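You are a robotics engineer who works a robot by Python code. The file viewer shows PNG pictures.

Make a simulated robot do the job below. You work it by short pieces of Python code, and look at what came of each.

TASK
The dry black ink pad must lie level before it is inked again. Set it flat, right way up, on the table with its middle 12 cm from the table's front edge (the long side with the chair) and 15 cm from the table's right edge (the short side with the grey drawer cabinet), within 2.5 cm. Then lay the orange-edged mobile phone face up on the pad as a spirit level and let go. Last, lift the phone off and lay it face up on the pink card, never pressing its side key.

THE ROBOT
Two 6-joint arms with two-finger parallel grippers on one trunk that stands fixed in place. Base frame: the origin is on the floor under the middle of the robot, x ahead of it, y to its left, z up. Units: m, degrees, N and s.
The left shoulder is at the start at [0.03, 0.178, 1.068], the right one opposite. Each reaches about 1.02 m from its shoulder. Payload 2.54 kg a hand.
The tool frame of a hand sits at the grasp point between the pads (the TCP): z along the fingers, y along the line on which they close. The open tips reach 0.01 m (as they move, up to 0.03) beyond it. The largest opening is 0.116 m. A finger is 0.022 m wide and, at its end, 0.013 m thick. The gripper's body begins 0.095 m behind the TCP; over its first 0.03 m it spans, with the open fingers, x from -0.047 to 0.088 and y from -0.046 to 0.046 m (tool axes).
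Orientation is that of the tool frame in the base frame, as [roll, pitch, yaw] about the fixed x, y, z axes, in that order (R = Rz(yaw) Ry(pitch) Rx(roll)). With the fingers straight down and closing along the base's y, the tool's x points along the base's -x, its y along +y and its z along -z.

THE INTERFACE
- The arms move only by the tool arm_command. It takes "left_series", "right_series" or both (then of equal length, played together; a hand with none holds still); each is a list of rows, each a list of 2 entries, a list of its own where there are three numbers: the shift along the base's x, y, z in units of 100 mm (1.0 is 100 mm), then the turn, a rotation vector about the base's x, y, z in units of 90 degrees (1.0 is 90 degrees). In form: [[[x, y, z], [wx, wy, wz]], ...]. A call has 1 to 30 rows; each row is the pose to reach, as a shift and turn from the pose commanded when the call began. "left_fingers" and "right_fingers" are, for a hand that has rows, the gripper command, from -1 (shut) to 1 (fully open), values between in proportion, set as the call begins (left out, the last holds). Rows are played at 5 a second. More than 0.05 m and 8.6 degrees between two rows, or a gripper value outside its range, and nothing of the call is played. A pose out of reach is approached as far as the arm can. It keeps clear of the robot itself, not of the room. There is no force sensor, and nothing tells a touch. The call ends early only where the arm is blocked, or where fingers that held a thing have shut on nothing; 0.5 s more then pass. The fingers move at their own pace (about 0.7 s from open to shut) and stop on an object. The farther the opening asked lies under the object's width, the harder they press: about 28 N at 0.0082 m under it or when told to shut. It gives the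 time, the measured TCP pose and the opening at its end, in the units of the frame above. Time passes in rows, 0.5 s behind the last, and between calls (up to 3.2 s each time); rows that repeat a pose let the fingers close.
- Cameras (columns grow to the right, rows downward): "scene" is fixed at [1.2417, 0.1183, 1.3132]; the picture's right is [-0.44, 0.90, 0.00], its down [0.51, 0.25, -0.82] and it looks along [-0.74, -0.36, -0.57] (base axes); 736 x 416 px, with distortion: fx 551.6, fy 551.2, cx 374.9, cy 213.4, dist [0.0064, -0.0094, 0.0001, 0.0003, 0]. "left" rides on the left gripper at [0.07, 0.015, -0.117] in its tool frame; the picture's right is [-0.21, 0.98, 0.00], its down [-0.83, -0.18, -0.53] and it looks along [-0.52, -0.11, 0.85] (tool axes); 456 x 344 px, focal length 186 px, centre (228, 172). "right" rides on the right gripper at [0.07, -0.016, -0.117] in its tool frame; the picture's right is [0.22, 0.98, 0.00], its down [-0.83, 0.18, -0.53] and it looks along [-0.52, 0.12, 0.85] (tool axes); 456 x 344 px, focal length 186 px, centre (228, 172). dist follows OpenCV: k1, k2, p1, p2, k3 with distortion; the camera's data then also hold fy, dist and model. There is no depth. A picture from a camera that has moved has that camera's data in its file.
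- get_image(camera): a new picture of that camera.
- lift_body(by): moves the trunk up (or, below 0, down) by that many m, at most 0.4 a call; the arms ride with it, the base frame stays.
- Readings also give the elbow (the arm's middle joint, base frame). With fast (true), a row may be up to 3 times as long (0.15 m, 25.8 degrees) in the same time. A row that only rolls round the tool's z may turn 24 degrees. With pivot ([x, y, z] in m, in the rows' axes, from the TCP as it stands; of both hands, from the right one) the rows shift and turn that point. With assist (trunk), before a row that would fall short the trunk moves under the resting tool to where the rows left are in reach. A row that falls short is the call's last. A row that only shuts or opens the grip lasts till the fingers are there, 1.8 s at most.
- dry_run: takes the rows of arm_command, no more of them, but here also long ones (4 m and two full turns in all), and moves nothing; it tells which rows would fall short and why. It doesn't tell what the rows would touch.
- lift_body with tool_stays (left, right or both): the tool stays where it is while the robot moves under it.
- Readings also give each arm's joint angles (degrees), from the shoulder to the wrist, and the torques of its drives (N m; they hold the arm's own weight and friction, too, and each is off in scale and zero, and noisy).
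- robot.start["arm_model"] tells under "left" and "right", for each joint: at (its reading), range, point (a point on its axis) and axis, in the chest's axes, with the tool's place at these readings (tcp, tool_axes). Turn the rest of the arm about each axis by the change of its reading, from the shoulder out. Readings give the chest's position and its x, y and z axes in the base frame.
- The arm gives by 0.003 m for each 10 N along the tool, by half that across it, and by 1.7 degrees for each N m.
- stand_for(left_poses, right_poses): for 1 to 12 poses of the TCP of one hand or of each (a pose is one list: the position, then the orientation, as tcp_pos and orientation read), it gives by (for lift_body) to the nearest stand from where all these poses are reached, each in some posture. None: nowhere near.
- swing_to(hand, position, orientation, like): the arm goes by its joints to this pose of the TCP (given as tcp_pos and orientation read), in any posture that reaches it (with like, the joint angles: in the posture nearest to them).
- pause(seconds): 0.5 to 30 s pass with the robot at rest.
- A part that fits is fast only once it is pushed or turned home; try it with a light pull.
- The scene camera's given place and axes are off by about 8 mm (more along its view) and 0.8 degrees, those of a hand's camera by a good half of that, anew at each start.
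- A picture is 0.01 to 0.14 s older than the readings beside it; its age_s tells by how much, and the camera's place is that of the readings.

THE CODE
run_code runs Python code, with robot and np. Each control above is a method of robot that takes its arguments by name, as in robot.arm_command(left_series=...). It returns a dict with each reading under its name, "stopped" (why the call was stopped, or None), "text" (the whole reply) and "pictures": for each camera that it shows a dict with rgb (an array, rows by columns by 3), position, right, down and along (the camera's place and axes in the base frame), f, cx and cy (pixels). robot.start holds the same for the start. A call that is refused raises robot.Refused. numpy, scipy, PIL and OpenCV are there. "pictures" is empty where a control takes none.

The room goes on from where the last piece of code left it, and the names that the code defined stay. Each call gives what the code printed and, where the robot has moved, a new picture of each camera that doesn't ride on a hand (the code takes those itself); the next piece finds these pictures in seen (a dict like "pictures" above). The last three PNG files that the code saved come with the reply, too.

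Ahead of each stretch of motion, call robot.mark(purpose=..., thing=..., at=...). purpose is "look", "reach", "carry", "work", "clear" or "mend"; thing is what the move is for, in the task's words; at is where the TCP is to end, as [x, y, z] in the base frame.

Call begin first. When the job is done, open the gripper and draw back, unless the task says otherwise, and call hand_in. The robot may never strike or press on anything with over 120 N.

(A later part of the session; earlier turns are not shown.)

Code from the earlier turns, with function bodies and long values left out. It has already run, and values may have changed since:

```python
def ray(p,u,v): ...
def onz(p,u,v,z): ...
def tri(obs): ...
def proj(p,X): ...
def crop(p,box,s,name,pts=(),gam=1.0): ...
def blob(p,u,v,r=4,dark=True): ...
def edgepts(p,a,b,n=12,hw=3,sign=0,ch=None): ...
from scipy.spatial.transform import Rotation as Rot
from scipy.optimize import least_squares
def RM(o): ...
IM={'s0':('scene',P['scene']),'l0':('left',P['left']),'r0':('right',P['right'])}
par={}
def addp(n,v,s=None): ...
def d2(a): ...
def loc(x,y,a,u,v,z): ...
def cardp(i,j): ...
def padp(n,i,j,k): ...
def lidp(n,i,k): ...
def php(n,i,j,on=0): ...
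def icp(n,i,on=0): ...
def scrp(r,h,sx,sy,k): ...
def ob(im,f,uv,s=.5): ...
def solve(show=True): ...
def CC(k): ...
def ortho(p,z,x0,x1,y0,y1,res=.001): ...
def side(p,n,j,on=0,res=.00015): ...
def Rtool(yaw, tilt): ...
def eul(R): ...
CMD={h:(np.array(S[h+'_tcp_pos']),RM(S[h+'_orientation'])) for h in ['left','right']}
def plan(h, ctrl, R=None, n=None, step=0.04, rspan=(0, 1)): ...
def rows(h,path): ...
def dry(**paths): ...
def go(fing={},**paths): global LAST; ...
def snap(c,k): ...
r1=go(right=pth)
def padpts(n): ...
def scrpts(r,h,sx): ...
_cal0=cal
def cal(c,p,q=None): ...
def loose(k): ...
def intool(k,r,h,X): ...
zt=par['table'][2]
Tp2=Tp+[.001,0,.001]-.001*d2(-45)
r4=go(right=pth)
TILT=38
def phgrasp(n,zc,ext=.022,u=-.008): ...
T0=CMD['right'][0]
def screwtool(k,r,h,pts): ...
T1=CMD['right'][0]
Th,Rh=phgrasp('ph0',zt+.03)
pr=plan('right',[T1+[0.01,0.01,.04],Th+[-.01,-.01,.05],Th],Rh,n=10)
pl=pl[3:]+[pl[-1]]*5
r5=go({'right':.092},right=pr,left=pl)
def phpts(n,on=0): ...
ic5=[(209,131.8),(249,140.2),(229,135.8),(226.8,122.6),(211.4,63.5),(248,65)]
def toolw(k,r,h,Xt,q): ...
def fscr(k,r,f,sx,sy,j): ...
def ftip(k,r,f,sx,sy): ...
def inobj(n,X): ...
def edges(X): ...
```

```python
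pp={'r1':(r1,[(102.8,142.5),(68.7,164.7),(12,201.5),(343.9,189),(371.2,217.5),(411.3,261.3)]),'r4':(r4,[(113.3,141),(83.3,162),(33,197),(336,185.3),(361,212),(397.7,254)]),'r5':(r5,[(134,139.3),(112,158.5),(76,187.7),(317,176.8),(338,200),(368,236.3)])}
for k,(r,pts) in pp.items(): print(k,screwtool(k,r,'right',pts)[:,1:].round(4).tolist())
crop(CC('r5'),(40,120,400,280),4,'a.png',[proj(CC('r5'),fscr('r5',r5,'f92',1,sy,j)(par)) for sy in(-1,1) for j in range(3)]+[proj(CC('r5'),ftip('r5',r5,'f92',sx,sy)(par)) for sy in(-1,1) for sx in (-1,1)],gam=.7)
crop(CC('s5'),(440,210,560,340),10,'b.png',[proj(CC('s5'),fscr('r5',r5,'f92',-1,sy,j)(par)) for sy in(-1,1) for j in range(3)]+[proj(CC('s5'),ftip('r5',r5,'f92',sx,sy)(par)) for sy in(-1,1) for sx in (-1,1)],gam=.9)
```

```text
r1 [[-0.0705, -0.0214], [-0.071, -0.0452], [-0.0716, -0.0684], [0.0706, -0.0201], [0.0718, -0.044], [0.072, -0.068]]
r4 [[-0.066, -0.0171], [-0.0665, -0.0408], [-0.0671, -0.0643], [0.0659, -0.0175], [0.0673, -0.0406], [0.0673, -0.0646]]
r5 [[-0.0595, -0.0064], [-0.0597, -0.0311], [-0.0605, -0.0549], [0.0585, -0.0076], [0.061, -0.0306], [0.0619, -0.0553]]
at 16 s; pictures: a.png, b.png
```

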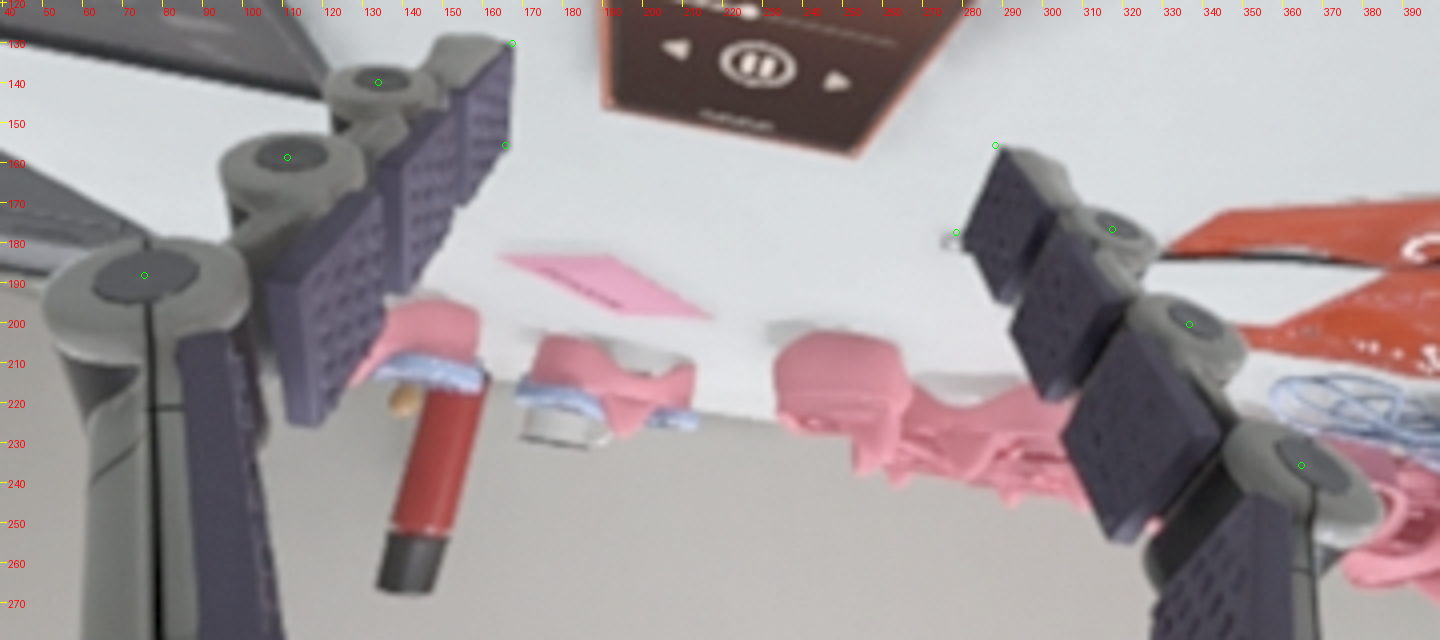

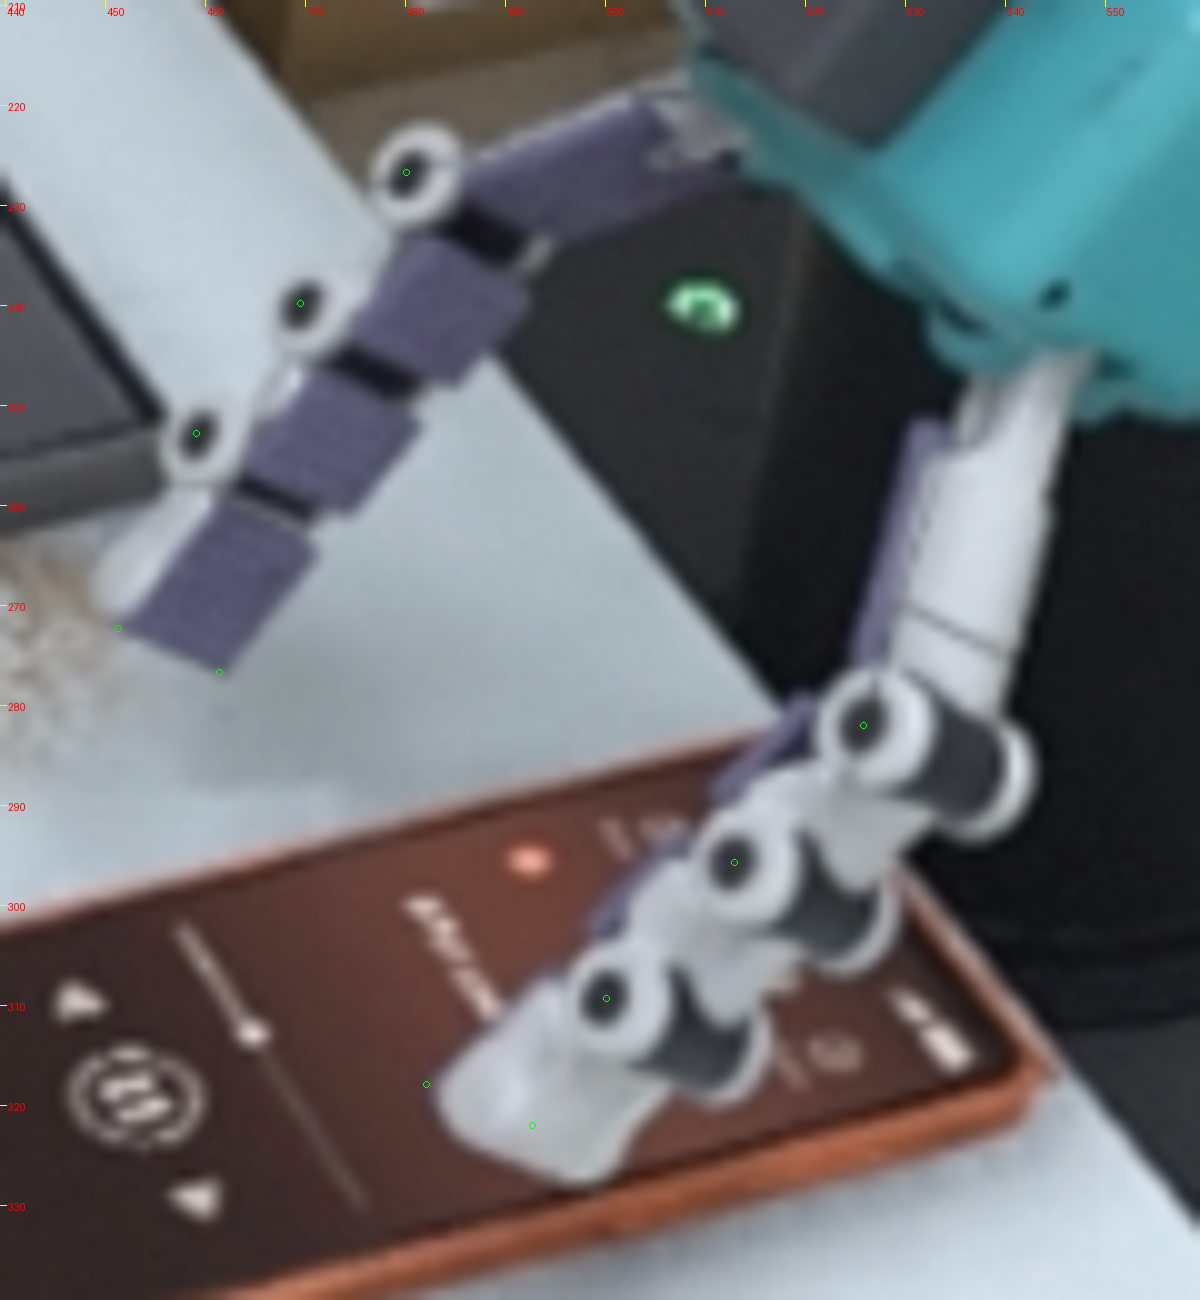

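```python
Tg2=CMD['right'][0]+.0015*d2(45)+.001*d2(135)+[0,0,-.0305]
r6=go(right=plan('right',[Tg2],n=3))
snap('right','r6');snap('scene','s6')
def fitpose(k,r,n,uvs,on=0):
    # object pose in the tool frame from icon pixels
    p=_cal0(*IM[k]);T=np.array(r['right_tcp_pos']);R=RM(r['right_orientation'])
    M=np.array([[par['ic'][2*i],par['ic'][2*i+1],par['phd'][2]] for i in range(len(uvs))])
    x0=np.r_[par[n][0],par[n][1],par['table'][2]+on*par['padd'][2],par[n][2]]
    f=lambda x:(np.array([proj(p,x[:3]+Rot.from_euler('z',x[3],degrees=True).apply(m)) for m in M])-np.array(uvs)).ravel()
    o=least_squares(f,x0,x_scale='jac');x=o.x;Rz=Rot.from_euler('z',x[3],degrees=True).as_matrix()
    print('phone in reading frame',x,'res',np.abs(o.fun).max().round(2))
    return x,lambda Xt: Rz.T@(T+R@np.array(Xt)-x[:3])
def icons(k,n,on=0,e=None):
    p=dict(_cal0(*IM[k]));p['position']=p['position']+(par['e_r5'][:3] if e is None else e)
    q=dict(p);q['rgb']=np.repeat(p['rgb'][...,:1],3,2)
    return [blob(q,*proj(p,icp(n,i,on)(par)),r=rr,dark=False) for i,rr in enumerate([6,6,12,4,9,10])]
uv=icons('r6','ph0');x,F=fitpose('r6',r6,'ph0',uv)
for sy in(-1,1): print(F([.0106,sy*.046,.0195]),F([.0106,sy*.038,.025]))
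crop(CC('r6'),(100,20,400,220),5,'a.png',uv,gam=.8)
crop(CC('s6'),(405,240,565,360),9,'b.png',gam=.9)
```

```text
stopped None t 17.0
right cmd [ 0.687  -0.0079  0.7764] [180.   38.  135.1] is [0.6874, -0.0065, 0.7783] [179.7, 38.0, 134.8] open 0.0918 
  q [-26.7, 62.2, 0.0, 142.1, -36.5, 78.6, 75.6] tau [-0.11, -26.3, -0.18, -9.12, -1.04, -0.38, -0.11]
phone in reading frame [  0.6876  -0.0081   0.7509 135.0859] res 2.36
[-0.0023  0.0449  0.0053] [-0.0057  0.0369  0.001 ]
[-0.0025 -0.0471  0.0057] [-0.0059 -0.0391  0.0013]
at 17 s; pictures: scene, a.png, b.png
```

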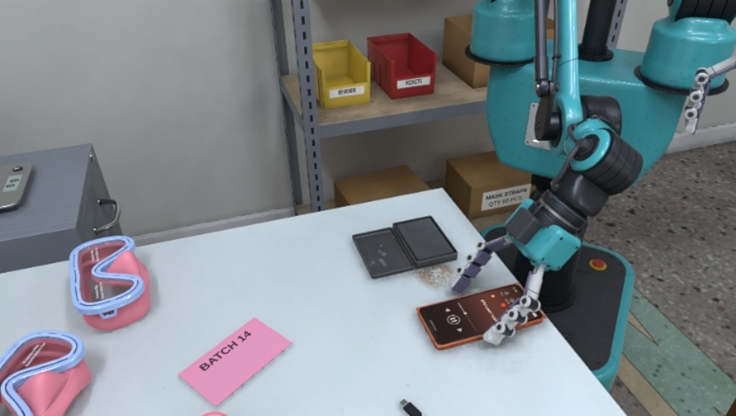

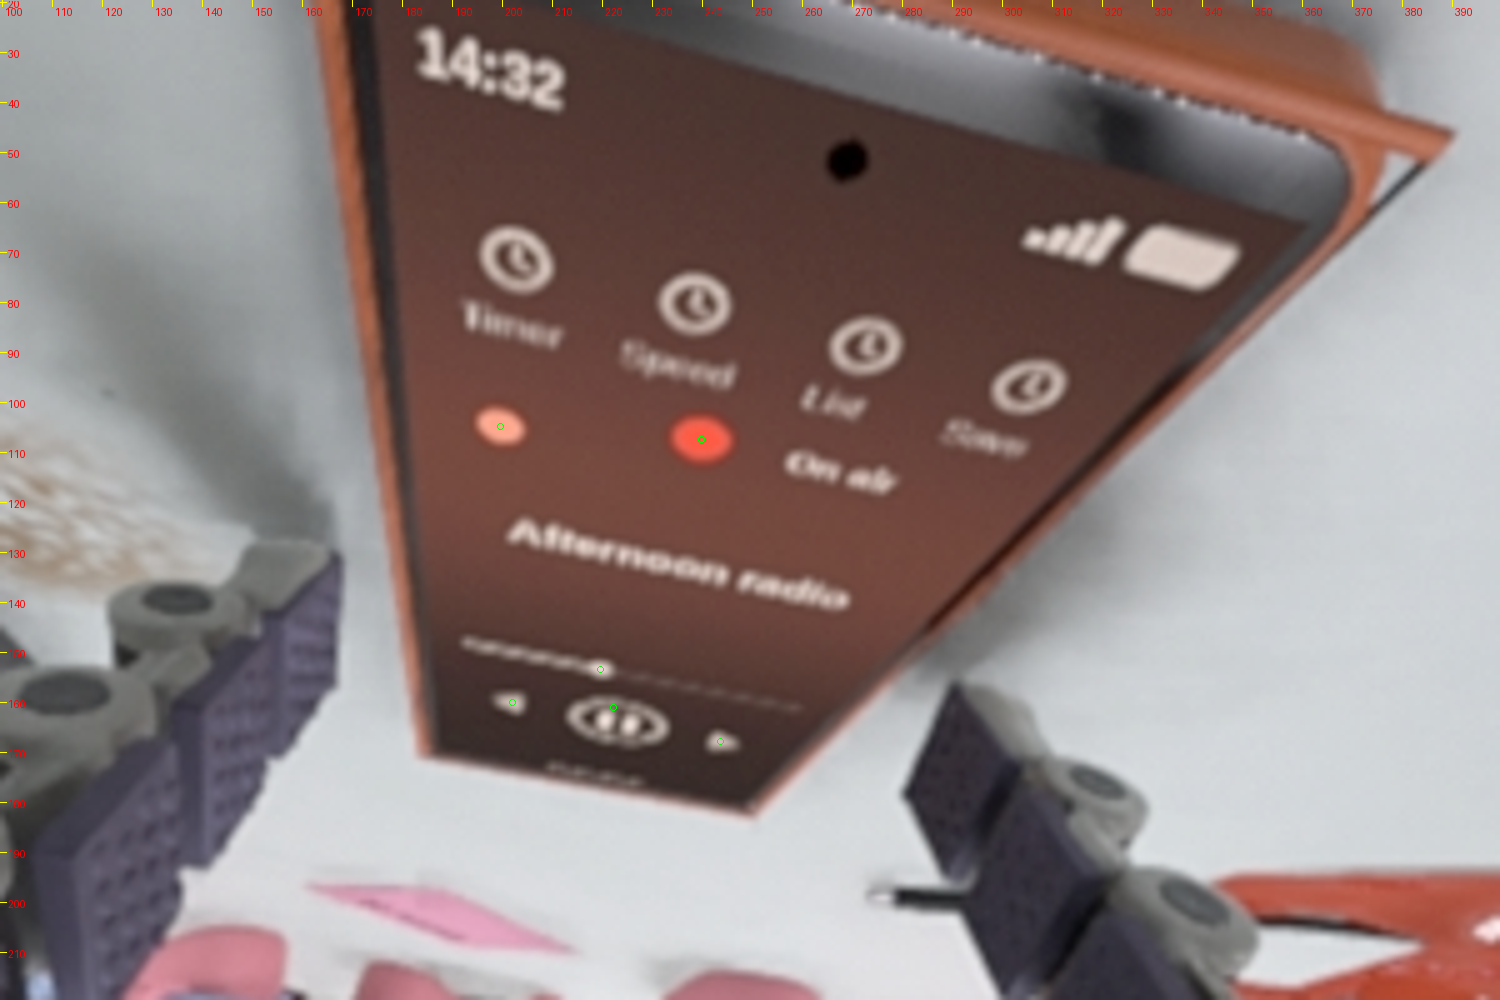

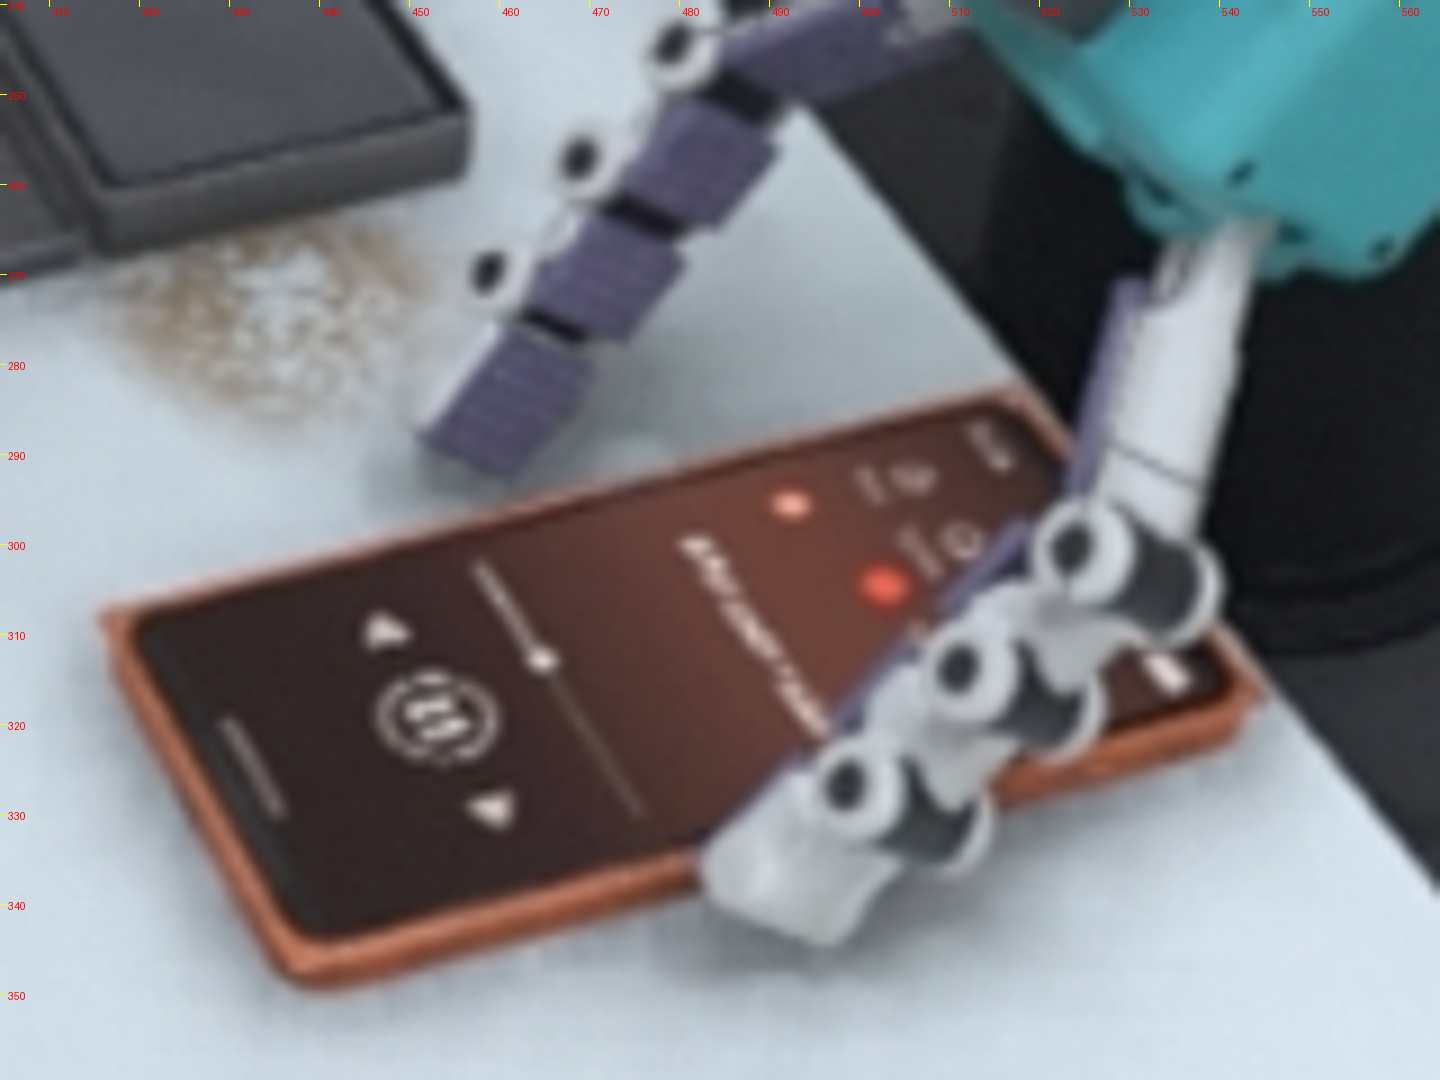

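```python
uv[2]=(223.3,163.8);uv=uv[:6]+[(269,51.5)]
loose('r6')
for i,u_ in enumerate(uv): ob('r6',icp('ph0',i),u_,.5)
for sy,pts in [(-1,[(458.8,269.8),(469,257.3),(479.3,244.5)]),(1,[(498.4,327),(511,314),(523.7,300.8)])]:
    for j,u_ in enumerate(pts): ob('s6',fscr('r6',r6,'f92',-1,sy,j),u_,.4)
solve(False);print(par['e_r6'],par['table'],par['f92'],par['tip'])
for sy in(-1,1): print(inobj('ph0',ftip('r6',r6,'f92',1,sy)(par)))
x,F=fitpose('r6',r6,'ph0',uv)
e92=par['tip'][2]+par['f92'][1]
for sy in(-1,1): print(F([.0106,sy*.046,e92]),F([.0106,sy*.038,e92+.0056]))
for u_ in [(302,96),(294,107)]: print('key',inobj('ph0',onz(CC('r5'),*u_,par['table'][2]+.0045)))
```

```text
rms 0.6860757704676078 max 4.634374233982369
  big r5 [368.  236.3] [-3.2441 -0.3021]
  big r5 [167.3 154. ] [-1.3996  2.3705]
  big r5 [290.3 155.8] [-2.2237  0.3156]
[-0.0013 -0.0011  0.0019  0.0031 -0.0026 -0.0021] [ 0.389  -0.1767  0.7539 45.1441] [-0.0113  0.0139] [0.0107 0.0582 0.006 ]
[-0.0048  0.0463  0.0036]
[-0.0055 -0.0475  0.0044]
phone in reading frame [  0.6858  -0.006    0.7523 135.312 ] res 0.29
[-0.0051  0.0452  0.0036] [-0.0086  0.0372 -0.0007]
[-0.0056 -0.0468  0.004 ] [-0.009  -0.0388 -0.0004]
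key [ 0.0226 -0.04    0.0045]
key [ 0.0111 -0.0403  0.0045]
at 17 s; pictures: none, as the robot has not moved
```

```python
Tg2=CMD['right'][0]+[0,0,.0015]+.0005*d2(-45)
r7=go({'right':.064},right=[(Tg2,CMD['right'][1])])
snap('right','r7');snap('scene','s7')
def track(k,uv0):
    p=IM[k][1];q=dict(p);q['rgb']=np.repeat(p['rgb'][...,:1],3,2)
    o=[blob(q,*u,r=rr,dark=(i==6)) for i,(u,rr) in enumerate(zip(uv0,[6,6,4,4,9,10,9]))]
    o[2]=tuple(np.array(o[0])*.49+np.array(o[1])*.51);return o
uv7=track('r7',uv);x7,F=fitpose('r7',r7,'ph0',uv7)
crop(CC('r7'),(100,20,400,220),5,'a.png',uv7,gam=.8)
crop(CC('s7'),(405,240,565,360),9,'b.png',gam=.9)
```

```text
stopped None t 17.7
right cmd [ 0.6873 -0.0082  0.7779] [180.   38.  135.1] is [0.6878, -0.008, 0.781] [179.9, 38.0, 134.9] open 0.0772 
  q [-26.6, 62.1, 0.0, 142.0, -36.6, 78.7, 75.5] tau [-0.23, -26.43, -0.02, -9.38, -1.23, -0.52, -0.04]
phone in reading frame [  0.6857  -0.0055   0.7533 135.4769] res 0.25
at 18 s; pictures: scene, a.png, b.png
```

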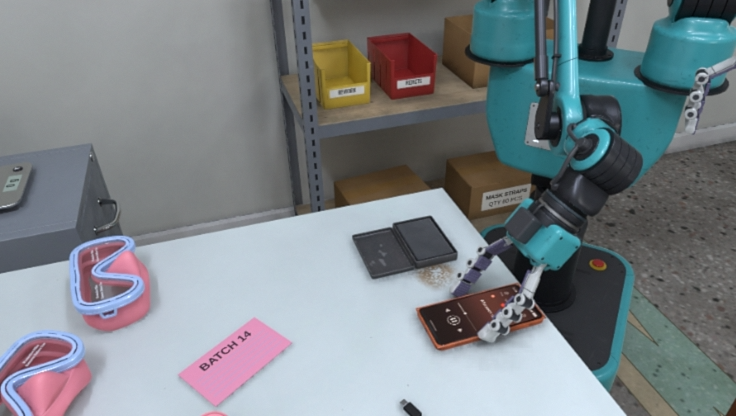

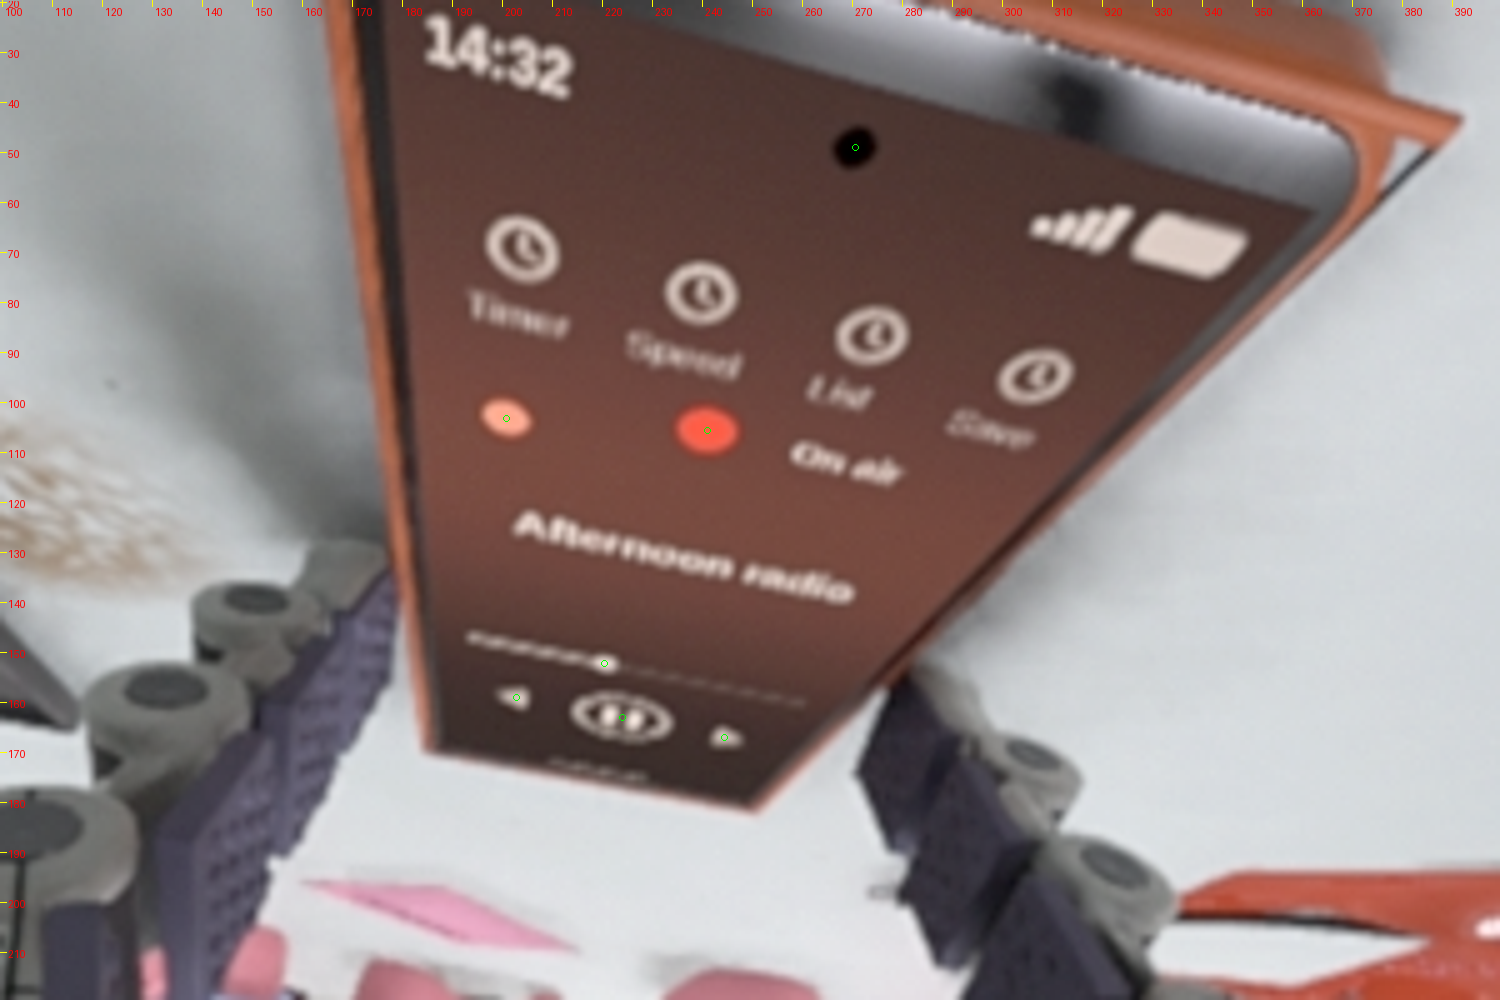

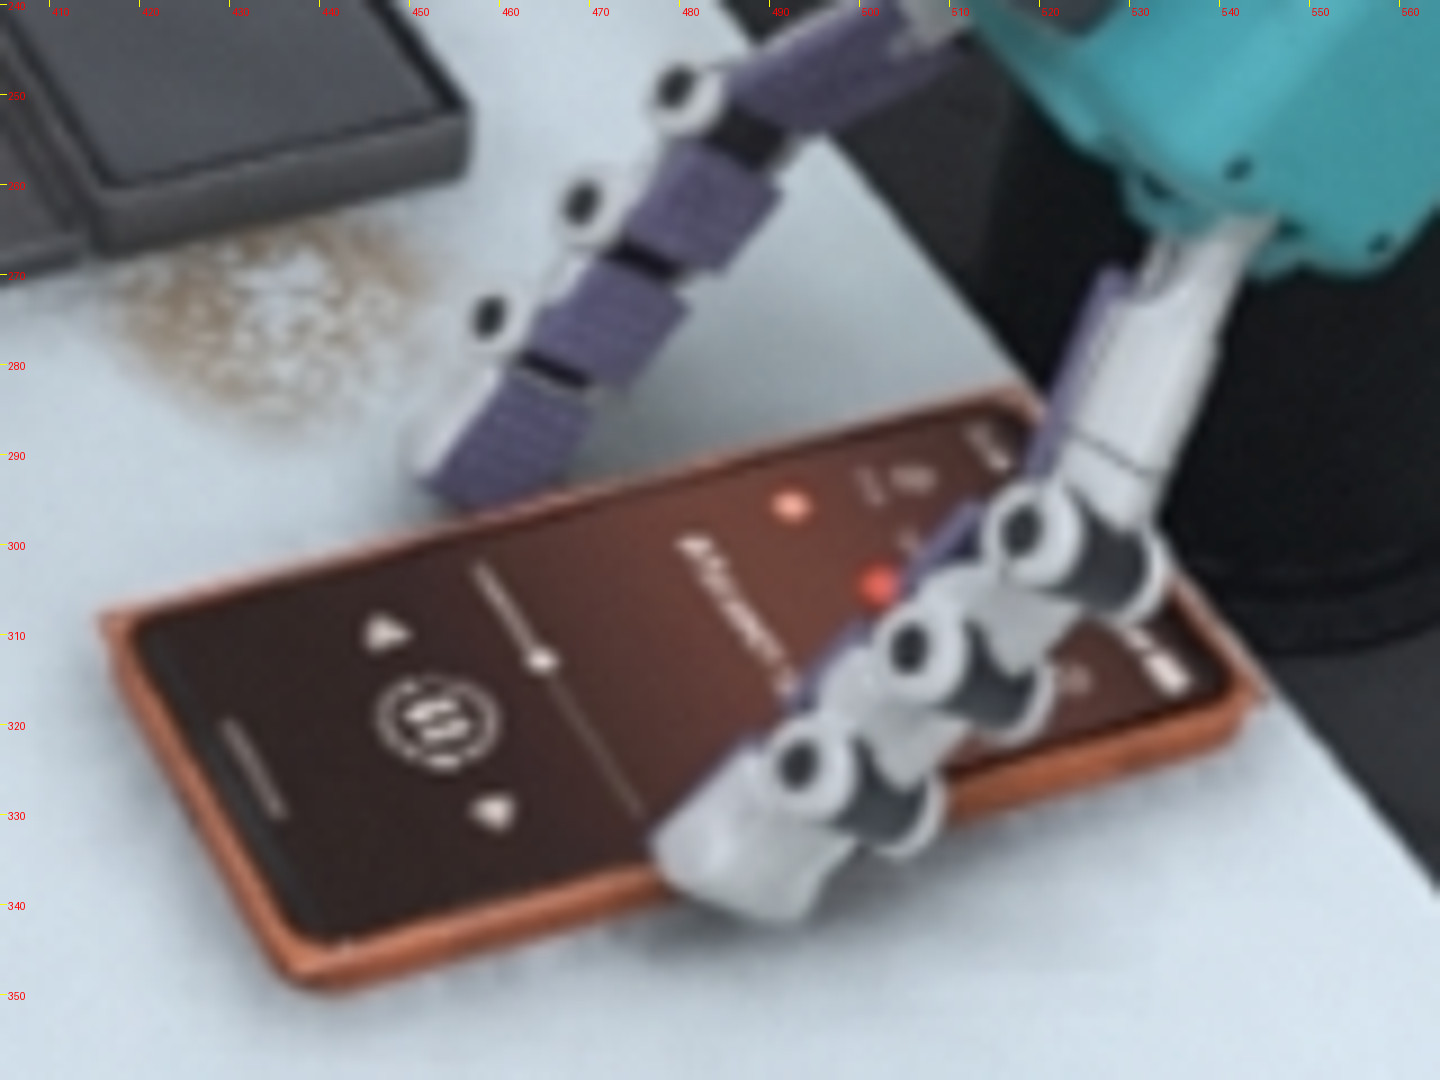

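```python
zt=par['table'][2]
c1=loc(*par['pad1'],0,-.006,zt+par['padd'][2])
Tq=Tg2+(c1-loc(*par['ph0'],0,0,zt))
robot.mark(purpose='carry',thing='orange-edged mobile phone',at=[float(v) for v in Tq])
p1=plan('right',[Tg2+[0,0,.03],Tg2+[-.006,-.006,.04]],n=4)
dry(right=p1+[(Tq+[0,0,.04],Rh),(Tq,Rh)])
r8=go(right=p1)
snap('right','r8');snap('scene','s8')
def pnp(k,r,uvs):
    p=_cal0(*IM[k]);T=np.array(r['right_tcp_pos']);M=np.array([[par['ic'][2*i],par['ic'][2*i+1],par['phd'][2]] for i in range(len(uvs))])
    f=lambda x:(proj(p,x[:3]+Rot.from_euler('xyz',x[3:],degrees=True).apply(M)).T-np.array(uvs)).ravel()
    o=least_squares(f,np.r_[T-[0,0,.028],0,0,r['right_orientation'][2]],x_scale='jac');print('6dof',o.x,'res',np.abs(o.fun).max().round(2));return o.x
uv8=track('r8',uv7);print(np.array(uv8)-uv7);pnp('r7',r7,uv7);pnp('r8',r8,uv8)
crop(CC('r8'),(0,0,456,260),3,'a.png',uv8,gam=.8)
crop(CC('s8'),(405,220,565,360),8,'b.png',gam=.9)
```

```text
every row is in reach
stopped None t 19.1
right cmd [ 0.6813 -0.0142  0.8179] [180.   38.  135.1] is [0.6817, -0.015, 0.8196] [179.9, 37.9, 135.0] open 0.0772 
  q [-26.4, 56.1, 0.0, 139.7, -36.5, 78.5, 75.4] tau [-0.76, -26.9, -0.06, -9.58, -1.48, -0.44, -0.01]
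[[ 0.      0.01  ]
 [ 0.02    0.    ]
 [ 0.0102  0.0049]
 [ 0.     -0.01  ]
 [ 0.     -0.01  ]
 [ 0.01    0.01  ]
 [ 0.03    0.01  ]]
6dof [  0.6856  -0.0055   0.7533   0.3862  -0.0261 135.4662] res 0.21
6dof [  0.6806  -0.0117   0.7924   0.2663  -0.0334 135.3254] res 0.2
at 19 s; pictures: scene, a.png, b.png
```

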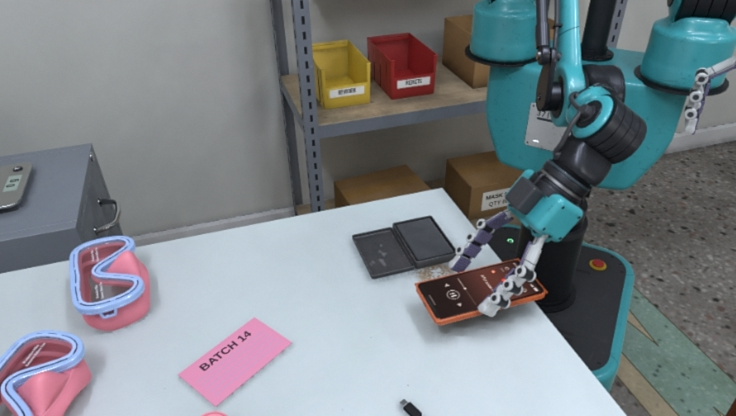

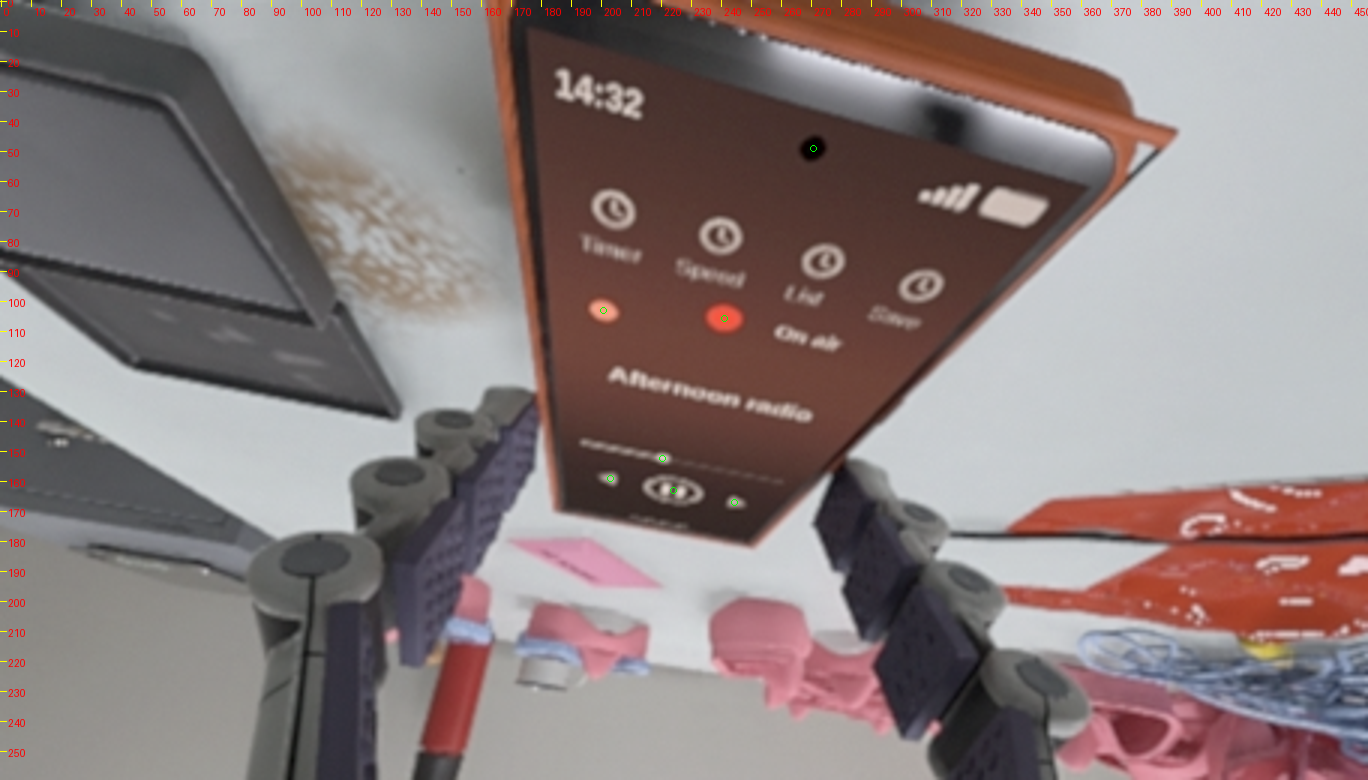

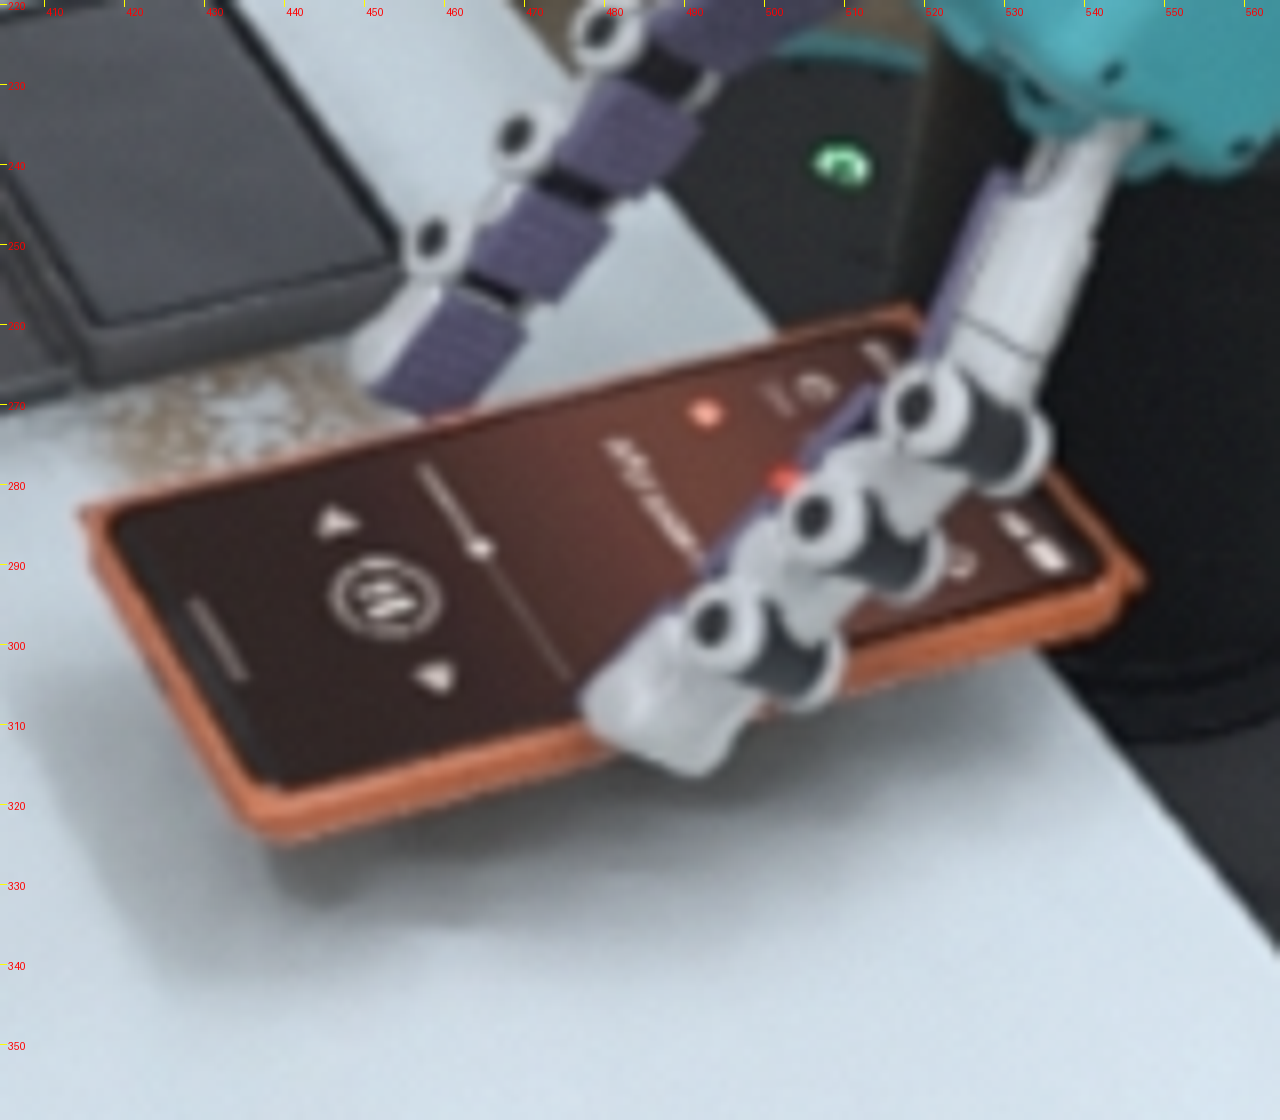

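```python
Tc=CMD['right'][0]
pth=plan('right',[Tc*.6+Tq*.4+[0,0,.025],Tq+[0,0,.05],Tq+[0,0,.03],Tq+[0,0,.006]],n=8)+[(Tq+[0,0,.0005],Rh)]
r9=go(right=pth)
snap('right','r9');snap('scene','s9')
addp('ph1',[c1[0],c1[1],135.3])
uv9=track('r9',uv7);print((np.array(uv9)-uv7).round(2).tolist());pnp('r9',r9,uv9)
crop(CC('r9'),(0,0,456,260),3,'a.png',[proj(CC('r9'),X) for X in padpts('pad1')],gam=.7)
crop(CC('s9'),(340,170,500,290),9,'b.png',[proj(CC('s9'),X) for X in padpts('pad1')+phpts('ph1',1)],gam=.8)
```

```text
stopped None t 21.2
right cmd [ 0.5722 -0.1465  0.7936] [180.   38.  135.1] is [0.5723, -0.1468, 0.798] [179.9, 38.0, 134.8] open 0.0772 
  q [-17.6, 47.7, 0.0, 163.6, -34.8, 73.4, 68.0] tau [-0.05, -20.7, -0.06, -6.16, -1.25, -0.6, -0.1]
[[0.0, 0.0], [0.0, -0.01], [0.0, -0.01], [0.0, 0.0], [0.0, -0.04], [0.01, -0.01], [-0.05, 0.0]]
6dof [  0.5697  -0.144    0.7695   0.3286  -0.0006 135.4219] res 0.21
at 21 s; pictures: scene, a.png, b.png
```

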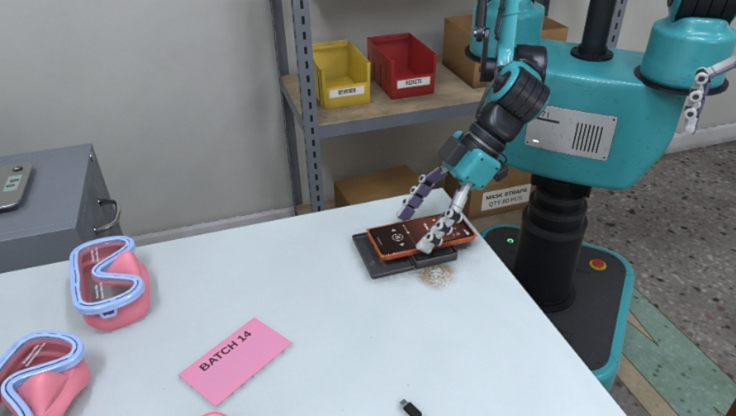

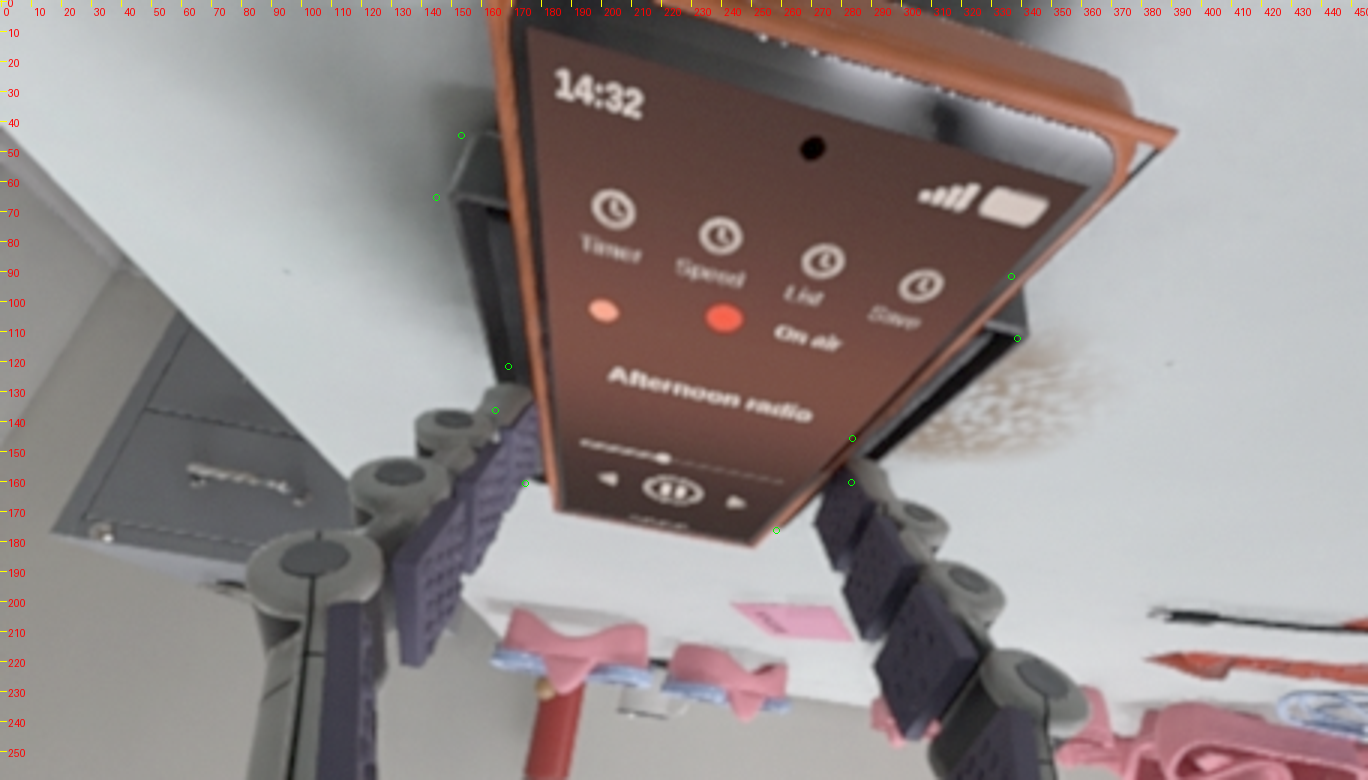

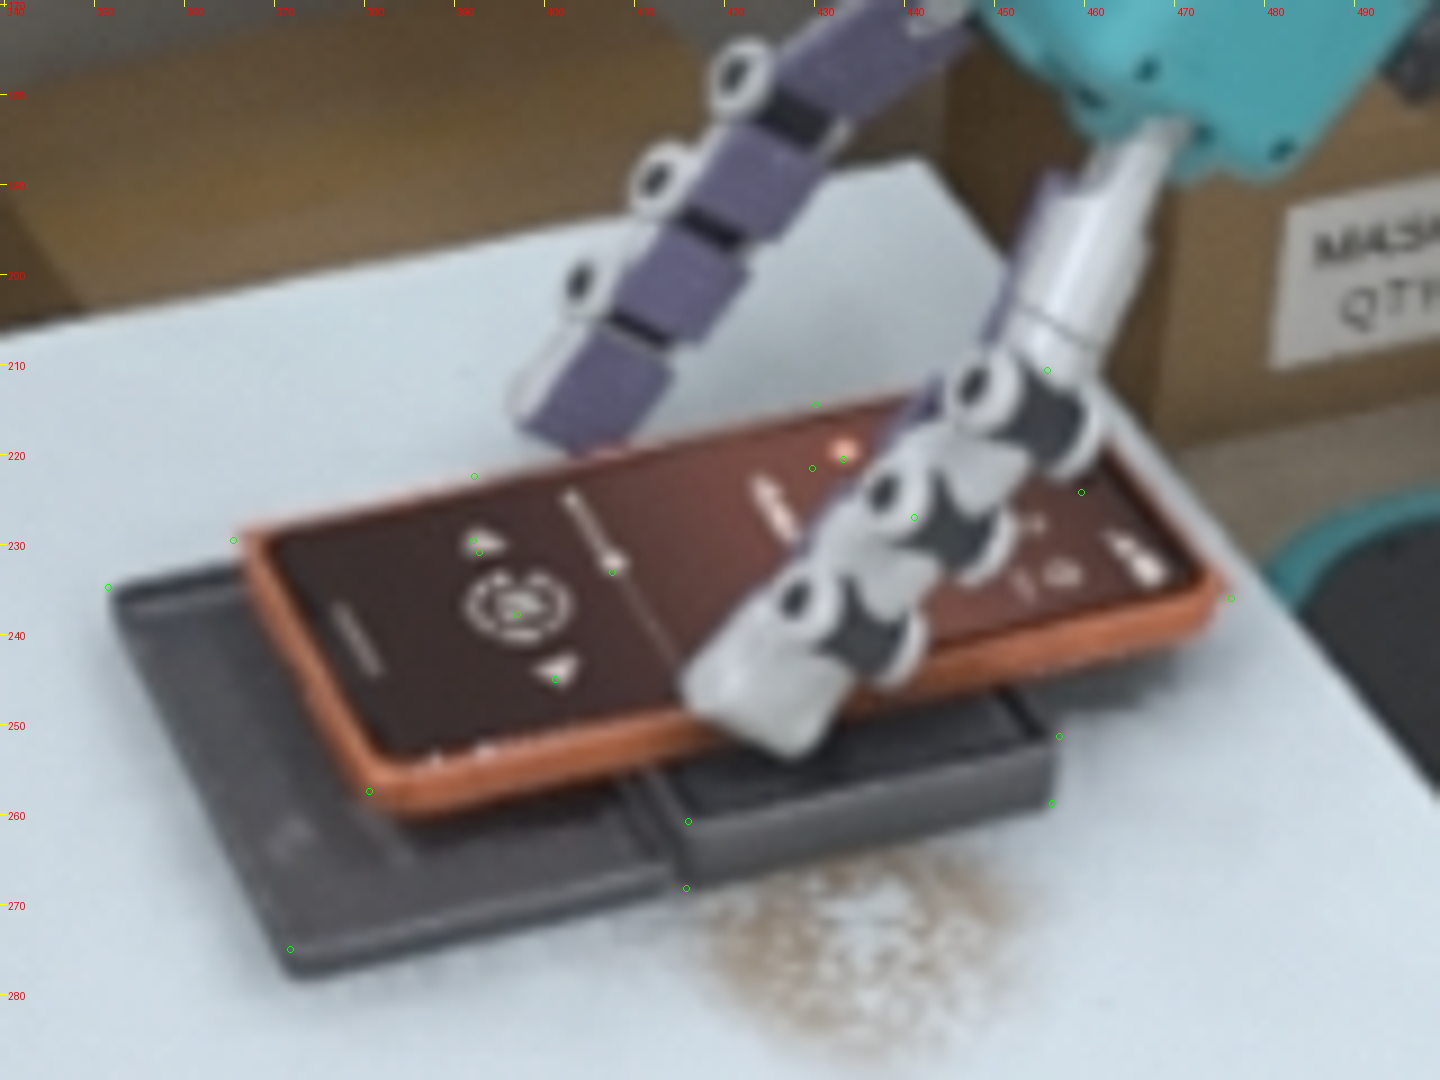

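```python
r10=go(right=[(Tq+[0,0,-.0018],Rh)])
snap('right','r10');uv10=track('r10',uv7);pnp('r10',r10,uv10)
robot.mark(purpose='clear',thing='orange-edged mobile phone',at=[float(v) for v in CMD['right'][0]])
go({'right':.116},right=[CMD['right']])
r11=robot.pause(seconds=2)
snap('right','r11');snap('scene','s11');snap('left','l11')
uv11=track('r11',uv7);print((np.array(uv11)-uv7).round(2).tolist());pnp('r11',r11,uv11)
x11,F=fitpose('r11',r11,'ph1',uv11,1)
for sy in(-1,1): print(F([.0106,sy*.038,e92+.0056]))
x7,F7=fitpose('r7',r7,'ph0',uv7)
for sy in(-1,1): print(F7([.0106,sy*.038,e92+.0056]))
crop(CC('r11'),(0,0,456,260),3,'a.png',uv11,gam=.7)
crop(CC('s11'),(340,170,500,290),9,'b.png',[proj(CC('s11'),X) for X in padpts('pad1')+phpts('ph1',1)],gam=.8)
```

```text
stopped None t 21.7
right cmd [ 0.5722 -0.1465  0.7913] [180.   38.  135.1] is [0.5715, -0.1475, 0.795] [180.0, 38.0, 134.8] open 0.0772 
  q [-17.6, 47.9, 0.0, 163.7, -34.7, 73.4, 67.9] tau [-0.46, -19.71, 0.0, -4.98, -0.72, -0.58, -0.03]
6dof [  0.5702  -0.143    0.7688   0.3722   0.0206 135.2828] res 0.21
stopped None t 22.4
right cmd [ 0.5722 -0.1465  0.7913] [180.   38.  135.1] is [0.572, -0.1472, 0.7953] [179.9, 37.8, 135.0] open 0.1159 
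  q [-17.6, 48.2, 0.0, 163.9, -34.8, 73.5, 67.9] tau [-0.36, -20.74, -0.12, -5.56, -1.04, -0.54, -0.03]
[[-0.29, 1.51], [0.05, 1.6], [-0.12, 1.56], [-0.16, 1.59], [-0.33, 2.25], [-0.16, 2.32], [-0.04, 2.95]]
6dof [  0.5689  -0.1433   0.7684   0.3303  -0.0861 135.4346] res 0.17
phone in reading frame [  0.569   -0.1433   0.7684 135.4336] res 0.27
[-0.0119  0.0386  0.0003]
[-0.0124 -0.0374  0.0004]
phone in reading frame [  0.6857  -0.0055   0.7533 135.4769] res 0.25
[-0.0103  0.0383  0.001 ]
[-0.011  -0.0377  0.0011]
at 24 s; pictures: scene, a.png, b.png
```

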